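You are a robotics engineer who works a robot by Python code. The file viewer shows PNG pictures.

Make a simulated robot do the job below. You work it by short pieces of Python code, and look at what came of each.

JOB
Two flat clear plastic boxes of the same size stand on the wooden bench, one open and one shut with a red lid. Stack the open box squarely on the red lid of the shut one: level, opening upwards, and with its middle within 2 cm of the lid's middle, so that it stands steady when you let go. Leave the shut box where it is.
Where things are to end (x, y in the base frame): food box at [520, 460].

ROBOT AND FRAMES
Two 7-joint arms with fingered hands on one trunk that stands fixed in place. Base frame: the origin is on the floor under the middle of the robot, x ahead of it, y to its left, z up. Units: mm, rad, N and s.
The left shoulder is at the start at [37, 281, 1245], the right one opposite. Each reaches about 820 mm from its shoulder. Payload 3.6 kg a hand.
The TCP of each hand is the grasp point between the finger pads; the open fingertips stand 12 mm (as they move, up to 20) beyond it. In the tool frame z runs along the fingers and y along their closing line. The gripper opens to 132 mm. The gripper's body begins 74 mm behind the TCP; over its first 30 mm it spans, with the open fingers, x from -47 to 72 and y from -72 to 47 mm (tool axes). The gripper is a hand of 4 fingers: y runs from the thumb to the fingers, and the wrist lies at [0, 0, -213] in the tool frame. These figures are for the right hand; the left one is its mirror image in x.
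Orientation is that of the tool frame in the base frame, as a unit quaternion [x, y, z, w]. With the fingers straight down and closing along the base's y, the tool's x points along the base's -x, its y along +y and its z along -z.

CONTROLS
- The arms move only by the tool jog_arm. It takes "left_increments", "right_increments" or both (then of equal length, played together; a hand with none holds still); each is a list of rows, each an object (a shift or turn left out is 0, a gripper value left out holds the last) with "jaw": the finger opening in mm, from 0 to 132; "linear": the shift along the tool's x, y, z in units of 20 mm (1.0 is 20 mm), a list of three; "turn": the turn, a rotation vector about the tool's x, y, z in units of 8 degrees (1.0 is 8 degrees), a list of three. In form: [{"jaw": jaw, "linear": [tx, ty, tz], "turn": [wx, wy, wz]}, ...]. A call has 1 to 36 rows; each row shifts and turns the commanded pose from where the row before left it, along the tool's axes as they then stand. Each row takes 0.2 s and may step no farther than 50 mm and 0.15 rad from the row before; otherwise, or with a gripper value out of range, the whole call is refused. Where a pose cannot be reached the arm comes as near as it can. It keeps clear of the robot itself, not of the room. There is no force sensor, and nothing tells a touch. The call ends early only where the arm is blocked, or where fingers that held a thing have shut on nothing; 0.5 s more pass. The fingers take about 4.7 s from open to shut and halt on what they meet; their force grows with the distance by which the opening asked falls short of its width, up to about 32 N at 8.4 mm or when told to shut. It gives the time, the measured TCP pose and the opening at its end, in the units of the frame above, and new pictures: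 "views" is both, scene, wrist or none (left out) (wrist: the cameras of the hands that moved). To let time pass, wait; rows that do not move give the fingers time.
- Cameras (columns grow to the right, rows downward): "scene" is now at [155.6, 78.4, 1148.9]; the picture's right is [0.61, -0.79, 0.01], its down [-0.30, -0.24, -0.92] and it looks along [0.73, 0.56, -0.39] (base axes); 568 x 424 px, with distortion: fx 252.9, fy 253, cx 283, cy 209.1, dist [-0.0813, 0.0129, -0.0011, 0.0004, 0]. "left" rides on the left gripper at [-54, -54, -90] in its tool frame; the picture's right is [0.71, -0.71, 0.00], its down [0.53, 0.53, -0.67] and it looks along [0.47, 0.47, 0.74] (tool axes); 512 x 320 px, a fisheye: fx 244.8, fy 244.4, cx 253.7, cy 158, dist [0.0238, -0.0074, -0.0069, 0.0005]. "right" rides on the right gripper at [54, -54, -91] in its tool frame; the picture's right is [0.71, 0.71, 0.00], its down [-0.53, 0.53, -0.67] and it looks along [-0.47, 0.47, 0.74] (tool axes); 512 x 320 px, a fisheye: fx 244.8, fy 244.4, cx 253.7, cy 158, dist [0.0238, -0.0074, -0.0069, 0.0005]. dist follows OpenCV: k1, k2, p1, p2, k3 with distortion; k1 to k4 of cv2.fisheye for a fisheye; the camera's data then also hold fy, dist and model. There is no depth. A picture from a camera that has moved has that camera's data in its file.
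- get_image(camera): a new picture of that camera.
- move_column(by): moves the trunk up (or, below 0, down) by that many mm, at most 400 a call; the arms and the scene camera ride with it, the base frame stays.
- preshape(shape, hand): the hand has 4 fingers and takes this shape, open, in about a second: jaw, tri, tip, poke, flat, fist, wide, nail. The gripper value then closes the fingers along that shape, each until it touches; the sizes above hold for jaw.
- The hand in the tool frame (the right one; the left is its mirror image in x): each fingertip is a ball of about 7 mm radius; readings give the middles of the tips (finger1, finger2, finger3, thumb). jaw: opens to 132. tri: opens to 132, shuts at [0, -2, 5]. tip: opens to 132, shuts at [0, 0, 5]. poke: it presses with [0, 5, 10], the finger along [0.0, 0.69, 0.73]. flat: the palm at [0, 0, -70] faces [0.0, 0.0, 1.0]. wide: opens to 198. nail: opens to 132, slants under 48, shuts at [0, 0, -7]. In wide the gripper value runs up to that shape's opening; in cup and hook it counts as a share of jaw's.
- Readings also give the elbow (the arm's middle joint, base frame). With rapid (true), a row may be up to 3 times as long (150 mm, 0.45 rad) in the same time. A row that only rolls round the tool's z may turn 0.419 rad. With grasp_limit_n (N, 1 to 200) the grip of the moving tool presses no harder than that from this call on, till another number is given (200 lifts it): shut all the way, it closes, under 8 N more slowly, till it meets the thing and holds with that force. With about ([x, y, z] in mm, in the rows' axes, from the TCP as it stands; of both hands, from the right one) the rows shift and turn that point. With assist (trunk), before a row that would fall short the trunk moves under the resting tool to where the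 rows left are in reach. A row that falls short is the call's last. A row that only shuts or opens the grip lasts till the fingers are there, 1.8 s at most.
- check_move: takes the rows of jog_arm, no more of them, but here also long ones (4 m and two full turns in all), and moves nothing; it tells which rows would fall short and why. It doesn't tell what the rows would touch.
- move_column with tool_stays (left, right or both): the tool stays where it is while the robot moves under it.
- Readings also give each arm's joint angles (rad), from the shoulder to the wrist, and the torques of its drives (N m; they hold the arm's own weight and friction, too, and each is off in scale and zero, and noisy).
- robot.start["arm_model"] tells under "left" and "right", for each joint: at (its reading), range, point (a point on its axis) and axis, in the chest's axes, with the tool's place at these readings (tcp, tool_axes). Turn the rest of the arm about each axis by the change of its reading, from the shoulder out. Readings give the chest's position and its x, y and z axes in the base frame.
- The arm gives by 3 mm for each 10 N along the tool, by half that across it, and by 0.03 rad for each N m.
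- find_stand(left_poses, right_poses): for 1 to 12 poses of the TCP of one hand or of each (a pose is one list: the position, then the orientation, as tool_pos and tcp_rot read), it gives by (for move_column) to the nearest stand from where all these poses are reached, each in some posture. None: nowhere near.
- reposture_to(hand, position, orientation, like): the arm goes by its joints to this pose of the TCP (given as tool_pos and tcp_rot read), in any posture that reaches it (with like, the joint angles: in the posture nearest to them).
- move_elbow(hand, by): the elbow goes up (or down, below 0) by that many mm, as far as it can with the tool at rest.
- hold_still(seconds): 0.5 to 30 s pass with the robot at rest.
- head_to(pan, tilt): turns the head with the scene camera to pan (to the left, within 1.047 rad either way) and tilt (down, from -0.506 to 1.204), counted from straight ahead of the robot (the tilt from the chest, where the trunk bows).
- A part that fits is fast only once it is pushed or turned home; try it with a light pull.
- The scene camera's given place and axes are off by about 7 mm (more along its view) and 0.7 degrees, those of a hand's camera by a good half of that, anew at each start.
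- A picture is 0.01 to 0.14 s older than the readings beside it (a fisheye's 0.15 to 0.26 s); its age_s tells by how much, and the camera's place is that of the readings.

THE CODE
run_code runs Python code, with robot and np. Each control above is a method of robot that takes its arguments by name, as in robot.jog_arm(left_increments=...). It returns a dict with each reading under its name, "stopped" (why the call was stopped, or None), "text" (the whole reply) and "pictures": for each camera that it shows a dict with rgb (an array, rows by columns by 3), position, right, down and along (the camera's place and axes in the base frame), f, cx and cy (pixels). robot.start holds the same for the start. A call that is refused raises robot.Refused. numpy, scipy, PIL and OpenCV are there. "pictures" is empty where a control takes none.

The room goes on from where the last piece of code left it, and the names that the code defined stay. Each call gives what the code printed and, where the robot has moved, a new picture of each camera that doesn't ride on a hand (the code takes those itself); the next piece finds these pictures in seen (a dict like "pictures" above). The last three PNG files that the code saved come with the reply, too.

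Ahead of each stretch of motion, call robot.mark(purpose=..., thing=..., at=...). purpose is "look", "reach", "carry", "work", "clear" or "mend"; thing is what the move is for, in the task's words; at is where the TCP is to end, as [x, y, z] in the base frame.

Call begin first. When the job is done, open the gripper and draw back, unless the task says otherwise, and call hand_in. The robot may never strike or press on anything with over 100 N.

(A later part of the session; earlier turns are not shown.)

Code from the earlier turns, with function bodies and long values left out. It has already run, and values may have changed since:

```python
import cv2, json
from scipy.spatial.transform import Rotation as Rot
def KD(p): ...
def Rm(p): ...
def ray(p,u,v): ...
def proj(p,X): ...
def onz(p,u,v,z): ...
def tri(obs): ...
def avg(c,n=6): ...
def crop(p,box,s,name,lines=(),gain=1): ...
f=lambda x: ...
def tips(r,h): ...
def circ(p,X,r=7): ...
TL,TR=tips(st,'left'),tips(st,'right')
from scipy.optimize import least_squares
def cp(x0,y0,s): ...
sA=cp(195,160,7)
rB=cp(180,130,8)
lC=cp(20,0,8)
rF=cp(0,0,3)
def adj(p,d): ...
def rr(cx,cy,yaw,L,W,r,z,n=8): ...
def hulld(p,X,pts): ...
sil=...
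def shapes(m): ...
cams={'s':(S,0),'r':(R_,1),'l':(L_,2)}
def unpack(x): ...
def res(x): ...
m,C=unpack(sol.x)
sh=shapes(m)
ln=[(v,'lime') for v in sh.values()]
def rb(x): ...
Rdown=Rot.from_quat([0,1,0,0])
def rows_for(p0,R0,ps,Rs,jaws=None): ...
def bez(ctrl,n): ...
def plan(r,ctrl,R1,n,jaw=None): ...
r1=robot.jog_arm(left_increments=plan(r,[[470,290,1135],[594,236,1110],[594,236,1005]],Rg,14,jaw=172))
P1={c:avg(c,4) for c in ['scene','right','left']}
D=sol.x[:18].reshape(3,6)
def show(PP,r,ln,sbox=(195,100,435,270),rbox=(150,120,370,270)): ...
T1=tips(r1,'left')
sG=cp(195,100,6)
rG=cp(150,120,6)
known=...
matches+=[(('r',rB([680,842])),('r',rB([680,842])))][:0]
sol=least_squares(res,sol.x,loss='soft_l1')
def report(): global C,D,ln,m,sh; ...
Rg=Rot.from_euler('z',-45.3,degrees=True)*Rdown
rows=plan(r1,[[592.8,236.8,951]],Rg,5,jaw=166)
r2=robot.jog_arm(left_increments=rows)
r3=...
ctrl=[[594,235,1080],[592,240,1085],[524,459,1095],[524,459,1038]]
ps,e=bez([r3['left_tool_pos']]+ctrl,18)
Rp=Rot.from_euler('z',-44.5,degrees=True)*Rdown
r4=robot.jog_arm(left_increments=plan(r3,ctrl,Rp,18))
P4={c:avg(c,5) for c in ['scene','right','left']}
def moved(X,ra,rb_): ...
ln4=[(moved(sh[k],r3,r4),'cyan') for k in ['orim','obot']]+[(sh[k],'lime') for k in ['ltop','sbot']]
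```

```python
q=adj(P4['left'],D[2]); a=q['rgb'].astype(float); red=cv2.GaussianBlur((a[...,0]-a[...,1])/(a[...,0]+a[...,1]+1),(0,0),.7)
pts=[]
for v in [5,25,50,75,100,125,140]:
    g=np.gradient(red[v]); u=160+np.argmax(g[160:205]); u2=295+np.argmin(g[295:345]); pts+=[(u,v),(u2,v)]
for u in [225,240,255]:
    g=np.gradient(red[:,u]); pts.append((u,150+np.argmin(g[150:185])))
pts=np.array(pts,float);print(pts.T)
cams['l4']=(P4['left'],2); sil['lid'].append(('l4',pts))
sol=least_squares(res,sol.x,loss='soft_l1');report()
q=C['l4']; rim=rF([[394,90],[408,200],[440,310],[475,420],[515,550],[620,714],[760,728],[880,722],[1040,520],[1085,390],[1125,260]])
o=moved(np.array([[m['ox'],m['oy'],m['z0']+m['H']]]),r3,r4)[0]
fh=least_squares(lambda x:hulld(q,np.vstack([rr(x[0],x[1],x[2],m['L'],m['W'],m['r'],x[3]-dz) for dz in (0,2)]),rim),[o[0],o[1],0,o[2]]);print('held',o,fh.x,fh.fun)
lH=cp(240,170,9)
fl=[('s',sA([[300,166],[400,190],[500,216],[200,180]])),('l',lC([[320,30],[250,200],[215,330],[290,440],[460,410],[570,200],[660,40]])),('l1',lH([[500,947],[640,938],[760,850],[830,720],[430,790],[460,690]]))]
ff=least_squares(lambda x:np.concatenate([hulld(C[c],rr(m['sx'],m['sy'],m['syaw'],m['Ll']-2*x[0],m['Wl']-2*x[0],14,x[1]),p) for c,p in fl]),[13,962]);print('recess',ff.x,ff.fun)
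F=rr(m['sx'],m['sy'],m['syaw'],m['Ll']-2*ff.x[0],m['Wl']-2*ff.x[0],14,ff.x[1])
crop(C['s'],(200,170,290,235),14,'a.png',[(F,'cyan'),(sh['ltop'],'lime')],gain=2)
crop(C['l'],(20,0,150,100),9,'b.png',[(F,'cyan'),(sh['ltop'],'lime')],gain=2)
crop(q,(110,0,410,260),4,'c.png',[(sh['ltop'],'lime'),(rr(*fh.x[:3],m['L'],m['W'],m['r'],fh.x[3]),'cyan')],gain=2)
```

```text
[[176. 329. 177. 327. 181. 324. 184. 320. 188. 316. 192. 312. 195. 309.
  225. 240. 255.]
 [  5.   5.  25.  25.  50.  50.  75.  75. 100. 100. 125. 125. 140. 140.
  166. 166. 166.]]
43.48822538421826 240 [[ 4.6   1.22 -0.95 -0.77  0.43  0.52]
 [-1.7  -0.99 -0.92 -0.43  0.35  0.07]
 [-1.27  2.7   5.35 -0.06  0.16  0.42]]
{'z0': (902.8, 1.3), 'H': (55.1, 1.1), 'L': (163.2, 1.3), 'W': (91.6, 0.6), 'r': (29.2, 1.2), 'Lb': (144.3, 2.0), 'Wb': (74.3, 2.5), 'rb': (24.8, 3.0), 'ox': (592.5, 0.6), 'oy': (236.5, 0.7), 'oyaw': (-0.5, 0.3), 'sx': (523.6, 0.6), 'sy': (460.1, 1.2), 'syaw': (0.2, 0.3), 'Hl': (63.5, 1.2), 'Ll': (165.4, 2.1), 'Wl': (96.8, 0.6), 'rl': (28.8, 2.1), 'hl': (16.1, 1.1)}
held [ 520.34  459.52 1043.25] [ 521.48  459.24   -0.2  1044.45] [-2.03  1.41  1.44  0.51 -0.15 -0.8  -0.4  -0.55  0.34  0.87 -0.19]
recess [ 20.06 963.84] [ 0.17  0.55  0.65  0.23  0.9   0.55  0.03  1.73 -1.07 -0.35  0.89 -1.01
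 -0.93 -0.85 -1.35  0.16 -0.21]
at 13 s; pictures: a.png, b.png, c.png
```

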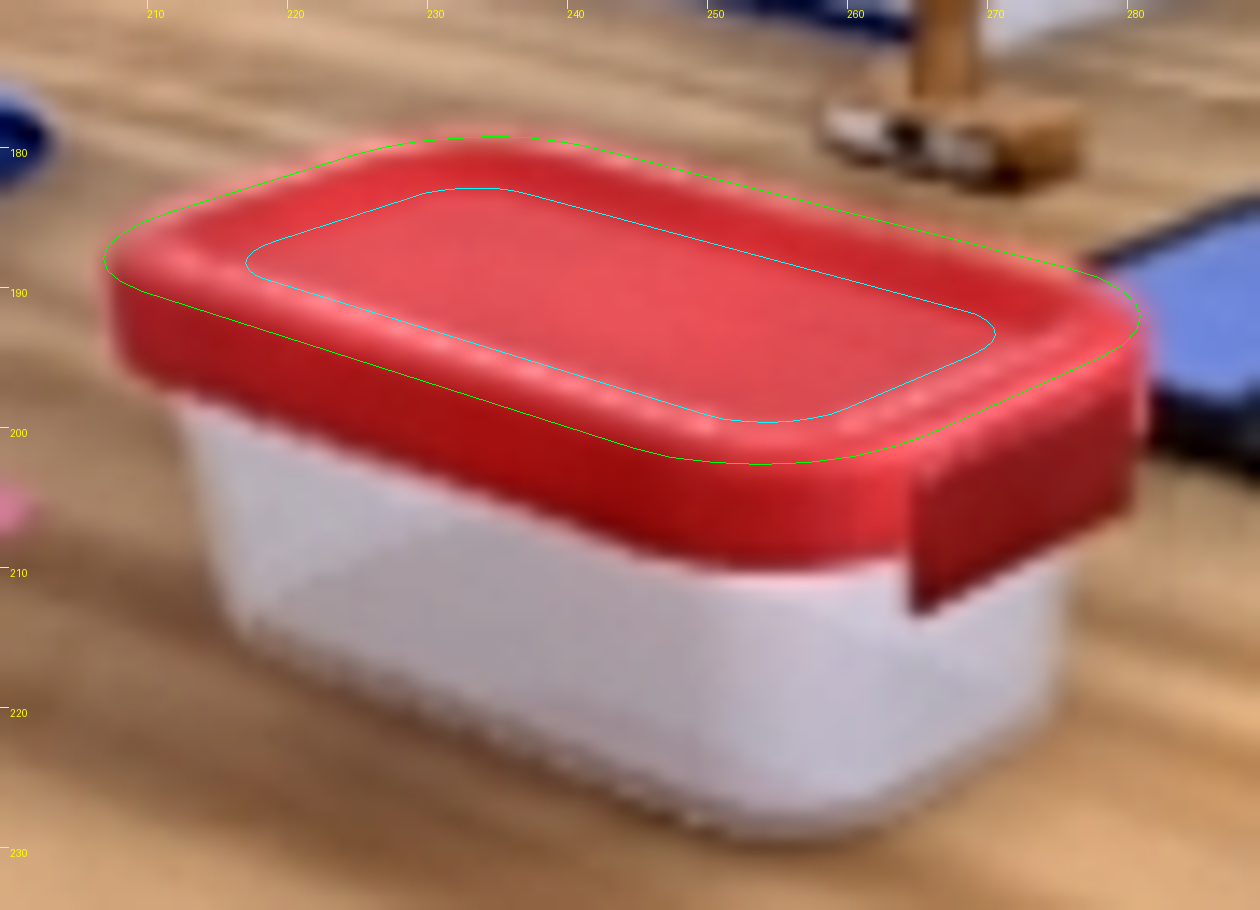

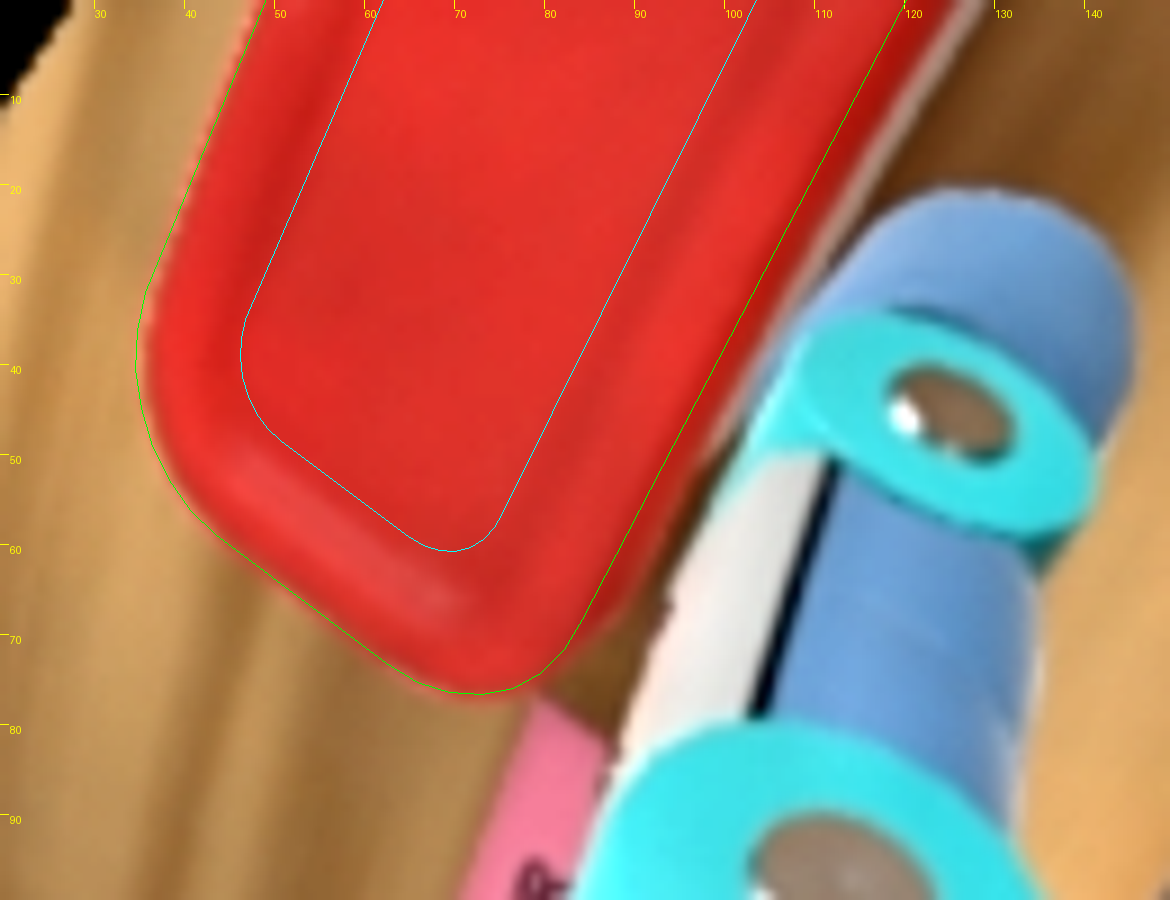

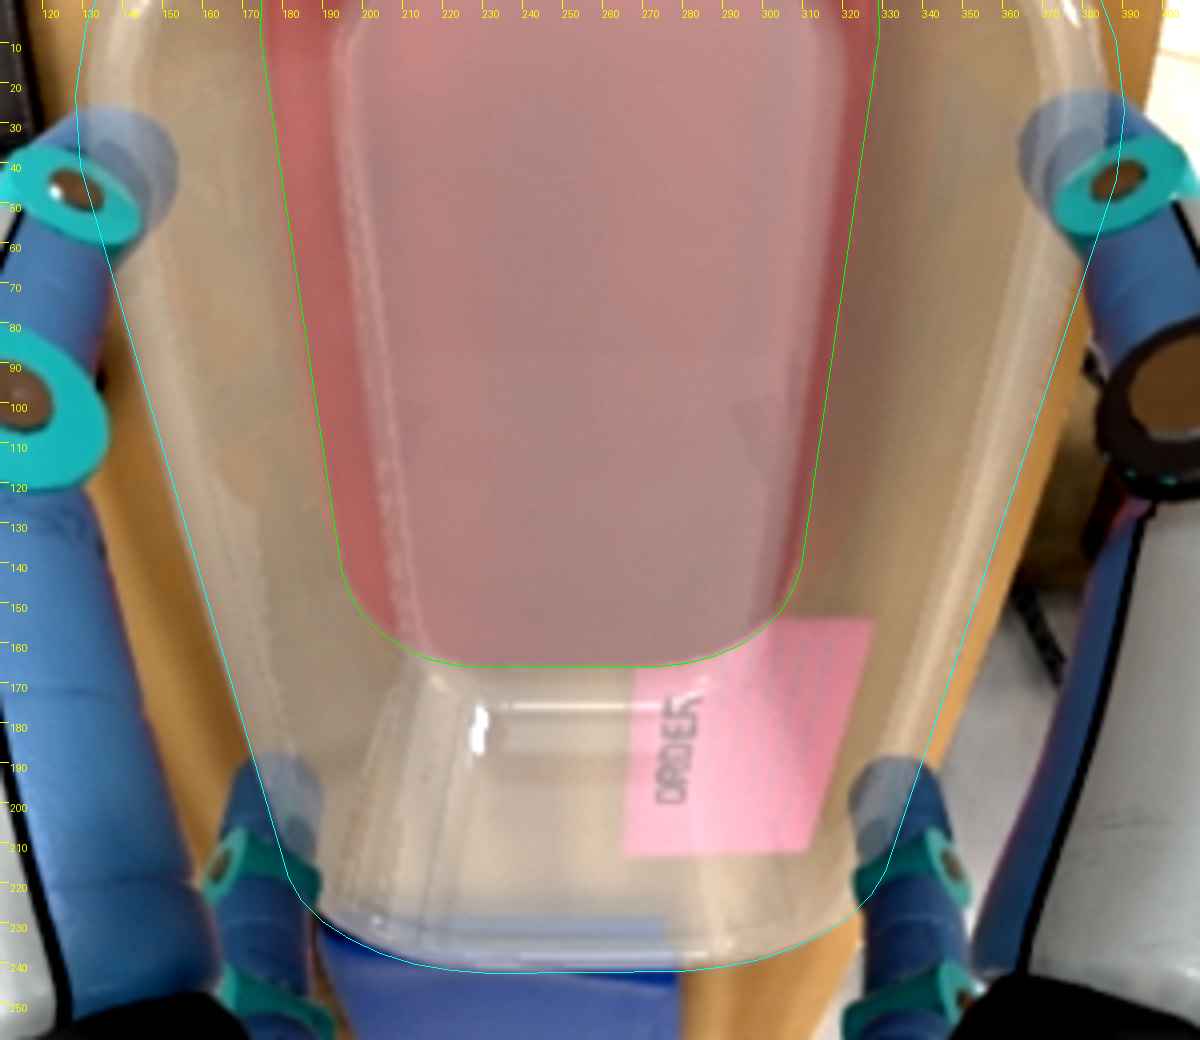

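```python
Rp=Rot.from_euler('z',1.1,degrees=True)*Rot.from_quat([0.386,0.923,0,0.001])
goal=[524.3,459.2,1014.5]
robot.mark(purpose='carry',thing='open box',at=goal)
r5=robot.jog_arm(left_increments=plan(r4,[[524.3,459.2,1028],goal],Rp,6))
print(r5['text'])
P5={c:avg(c,5) for c in ['scene','right','left']}
ln5=[(moved(sh[k]+[1,0,0],r3,r5),'cyan') for k in ['orim','obot']]+[(sh[k],'lime') for k in ['ltop','sbot']]
show(P5,r5,ln5,sbox=(160,90,340,250),rbox=(250,150,410,290))
crop(P5['scene'],(190,140,300,240),11,'b.png',gain=1.5)
```

```text
time_s: 14.4
left_tool_pos: [526.0, 459.2, 1017.4]
left_tcp_rot: [0.376, 0.927, -0.004, 0.005]
left_width: 127.5
left_shape: wide
left_fingertips: [[-68.5, 0.7, 6.8], [-0.2, 69.6, 5.7], [71.1, 0.2, 5.2], [-0.3, -72.5, 5.0]]
left_joint angles: [1.157, 1.192, -1.08, 1.318, -1.585, 1.541, -1.983]
left_joint torques: [10.69, 4.92, 4.67, 0.9, -0.03, -0.42, 0.15]
left_elbow: [241.5, 518.0, 1246.4]
right_tool_pos: [352.1, 45.4, 1209.4]
right_tcp_rot: [0.001, 1.0, -0.002, 0.001]
right_width: 131.7
right_shape: jaw
right_fingertips: [[72.1, -0.1, 4.9], [0.5, 71.9, 5.0], [-71.5, -0.4, 5.8], [0.9, -73.1, 4.9]]
right_joint angles: [1.709, 0.319, -0.883, 1.6, 1.719, -1.943, 0.106]
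right_joint torques: [13.14, 4.1, 5.5, -0.8, 0.03, -0.07, -0.04]
right_elbow: [348.9, -239.7, 1310.7]
left joints allow a turn about the tool's z of: [0.873, -4.887]
trunk travel left (down, up): [-514.0, 161.0]
chest position: [2.4, 19.3, 1239.9]
chest axes: [[1.0, -0.0001, -0.0085], [-0.0001, 0.9999, -0.0146], [0.0085, 0.0146, 0.9999]]
head pan, tilt: [0.66, 0.387]
at 14 s; pictures: scene, a.png, c.png, b.png
```

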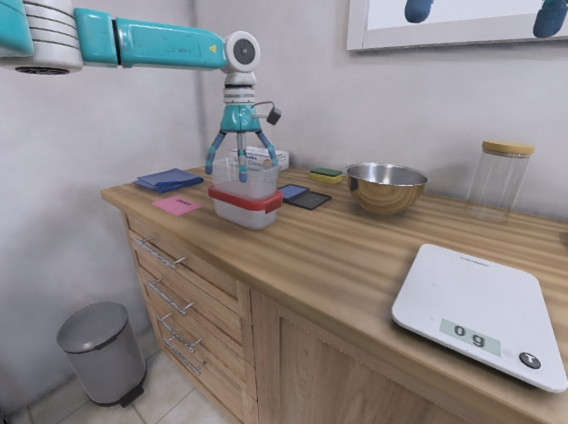

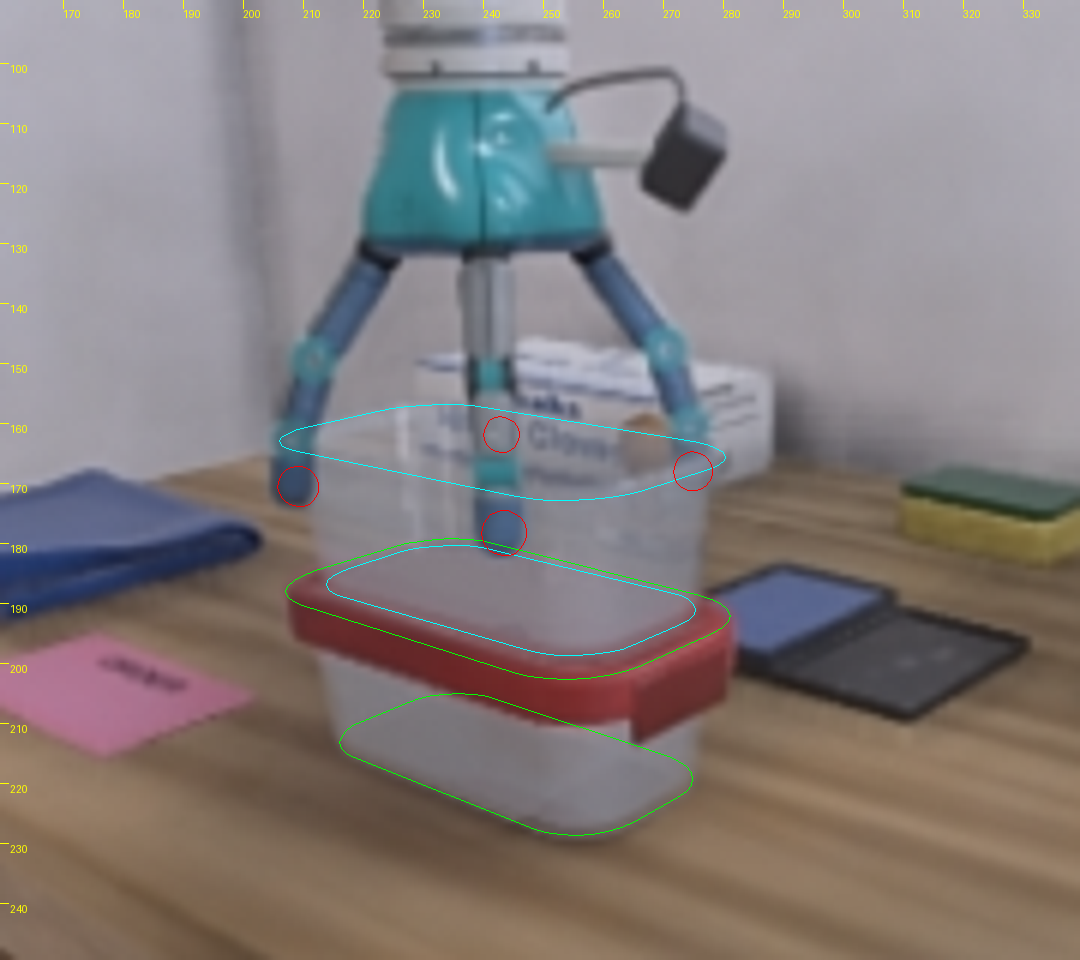

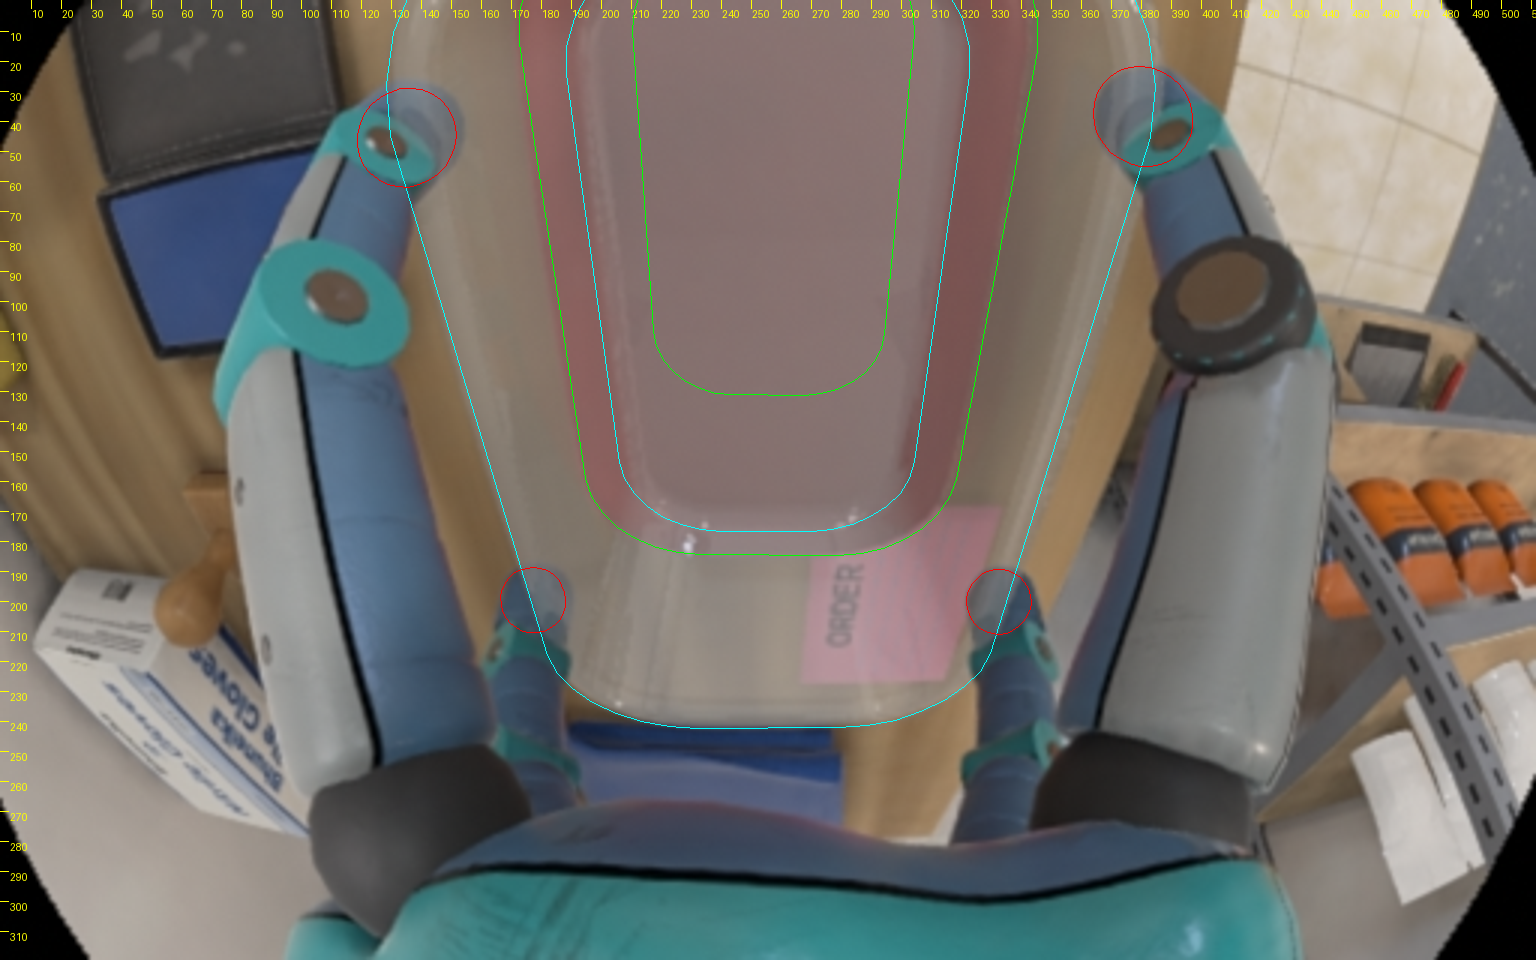

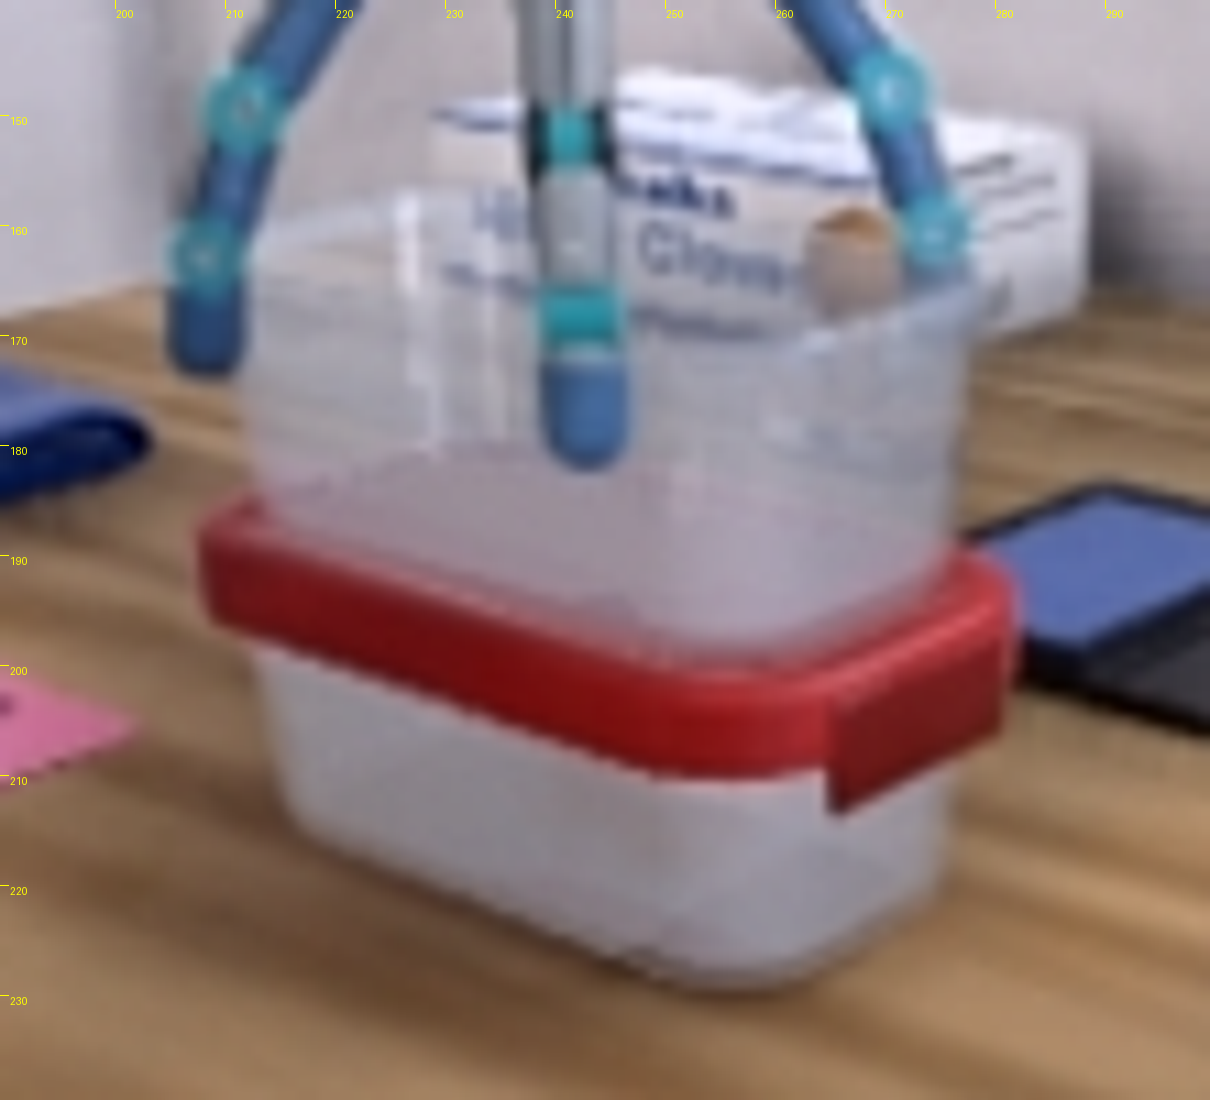

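```python
robot.mark(purpose='clear',thing='open box',at=[480,440,1135])
r6=robot.jog_arm(left_increments=[{'jaw':172}]); print(r6['stopped'],r6['left_width'],r6['left_fingertips'],r6['left_tool_pos'])
if r6['left_width']>158:
    r7=robot.jog_arm(left_increments=plan(r6,[[524,459,1085],[522,458,1120],[480,440,1135]],Rot.from_quat(r6['left_tcp_rot']),8))
    print(r7['stopped'],r7['left_tool_pos'],r7['left_width'])
    P7={c:avg(c,5) for c in ['scene','right','left']}
    zt=m['z0']+m['Hl']+1
    ln7=[(rr(m['sx'],m['sy'],m['syaw'],m['L'],m['W'],m['r'],zt+m['H']),'cyan')]+[(sh[k],'lime') for k in ['ltop','sbot']]
    crop(adj(P7['scene'],D[0]),(190,140,300,240),9,'a.png',ln7,gain=1.5)
    crop(adj(P7['right'],D[1]),(270,165,380,270),8,'b.png',ln7,gain=1.5)
    crop(adj(P7['left'],D[2]),(0,0,512,320),3,'c.png',ln7)
```

```text
None 172.3 [[-93.2, -0.2, -8.6], [0.2, 92.2, -7.3], [90.8, -0.1, -7.4], [0.4, -93.7, -8.9]] [523.8, 460.3, 1015.2]
None [481.6, 441.0, 1134.1] 171.4
at 18 s; pictures: scene, a.png, b.png, c.png
```

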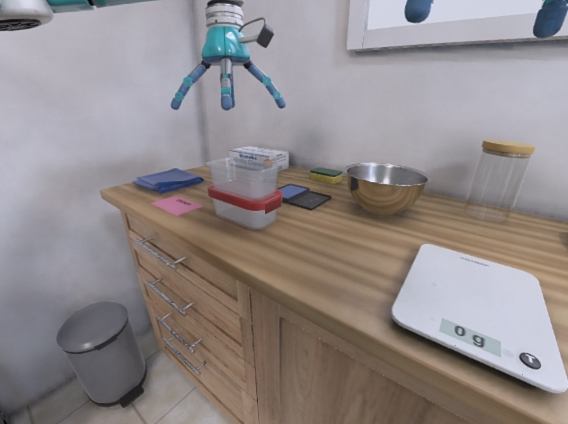

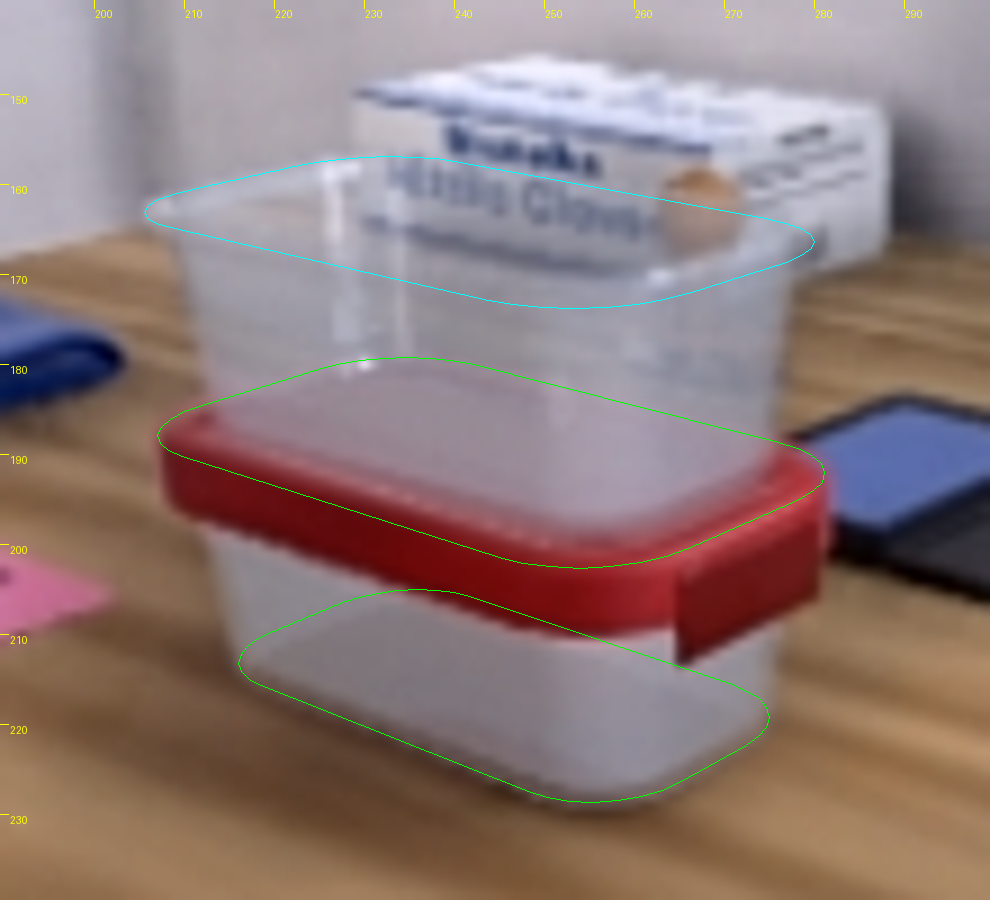

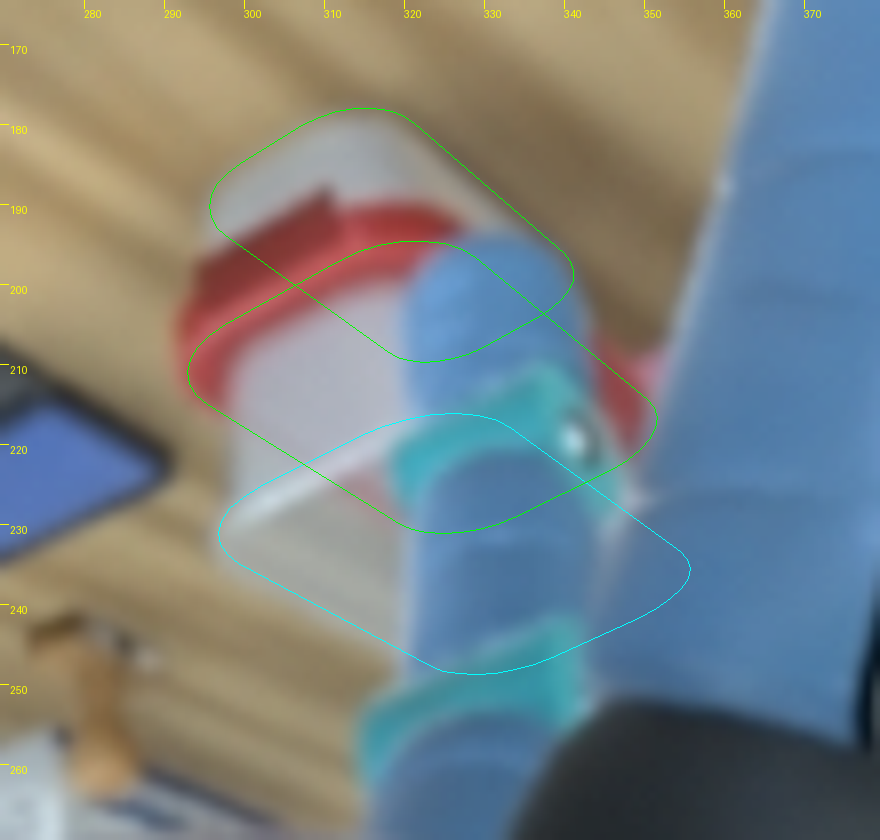

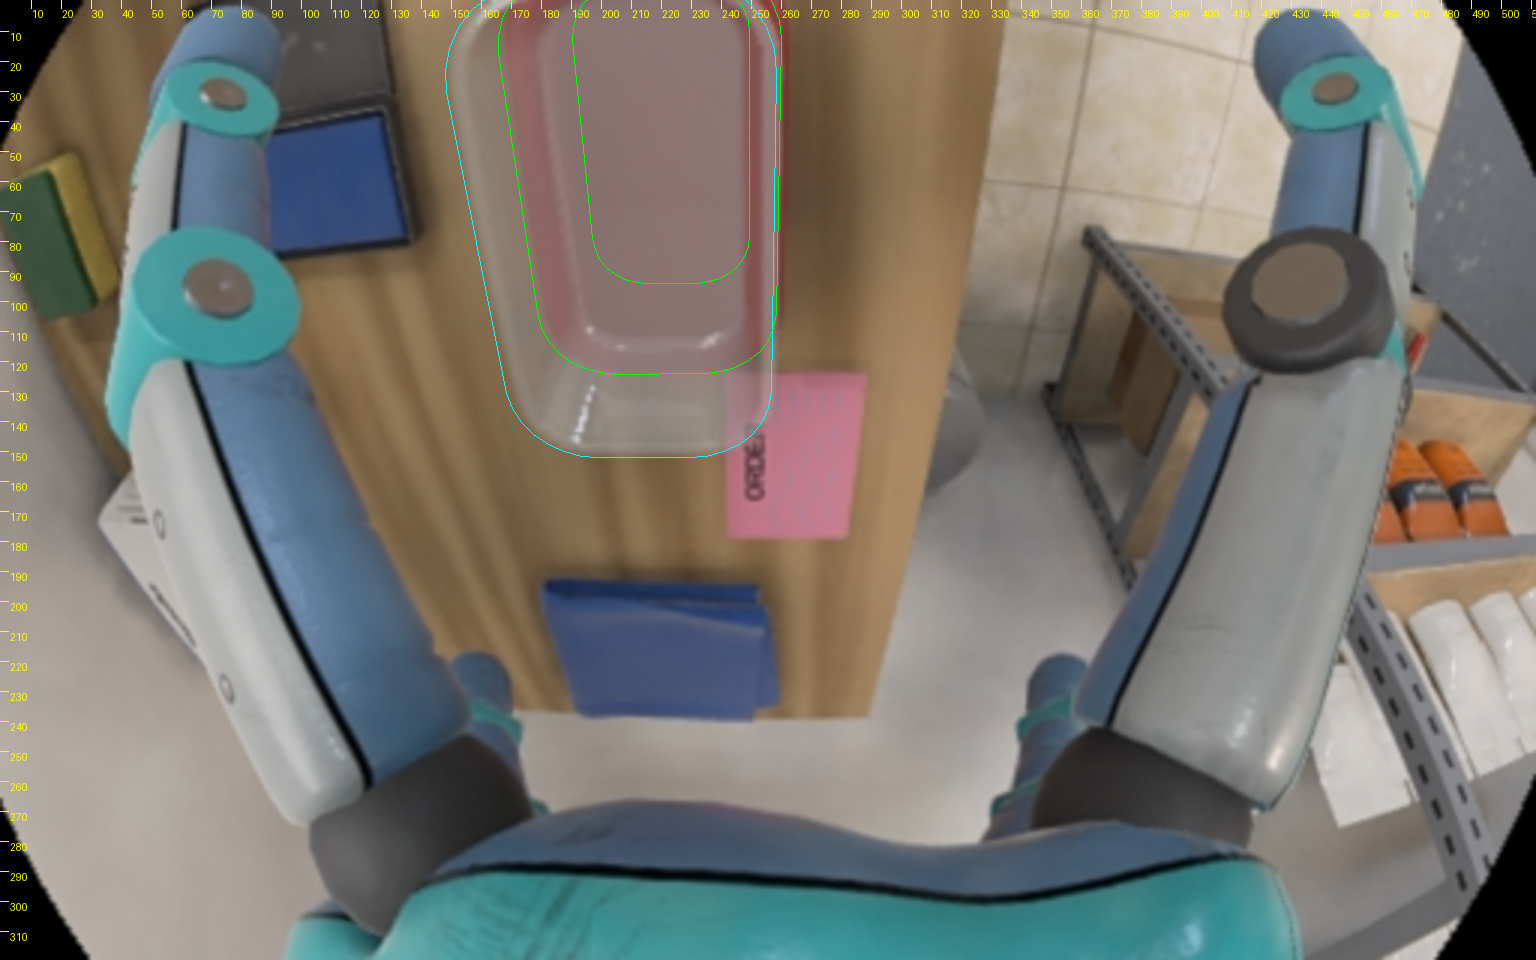

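Request:
hand_in()

```text
Handed in.
```

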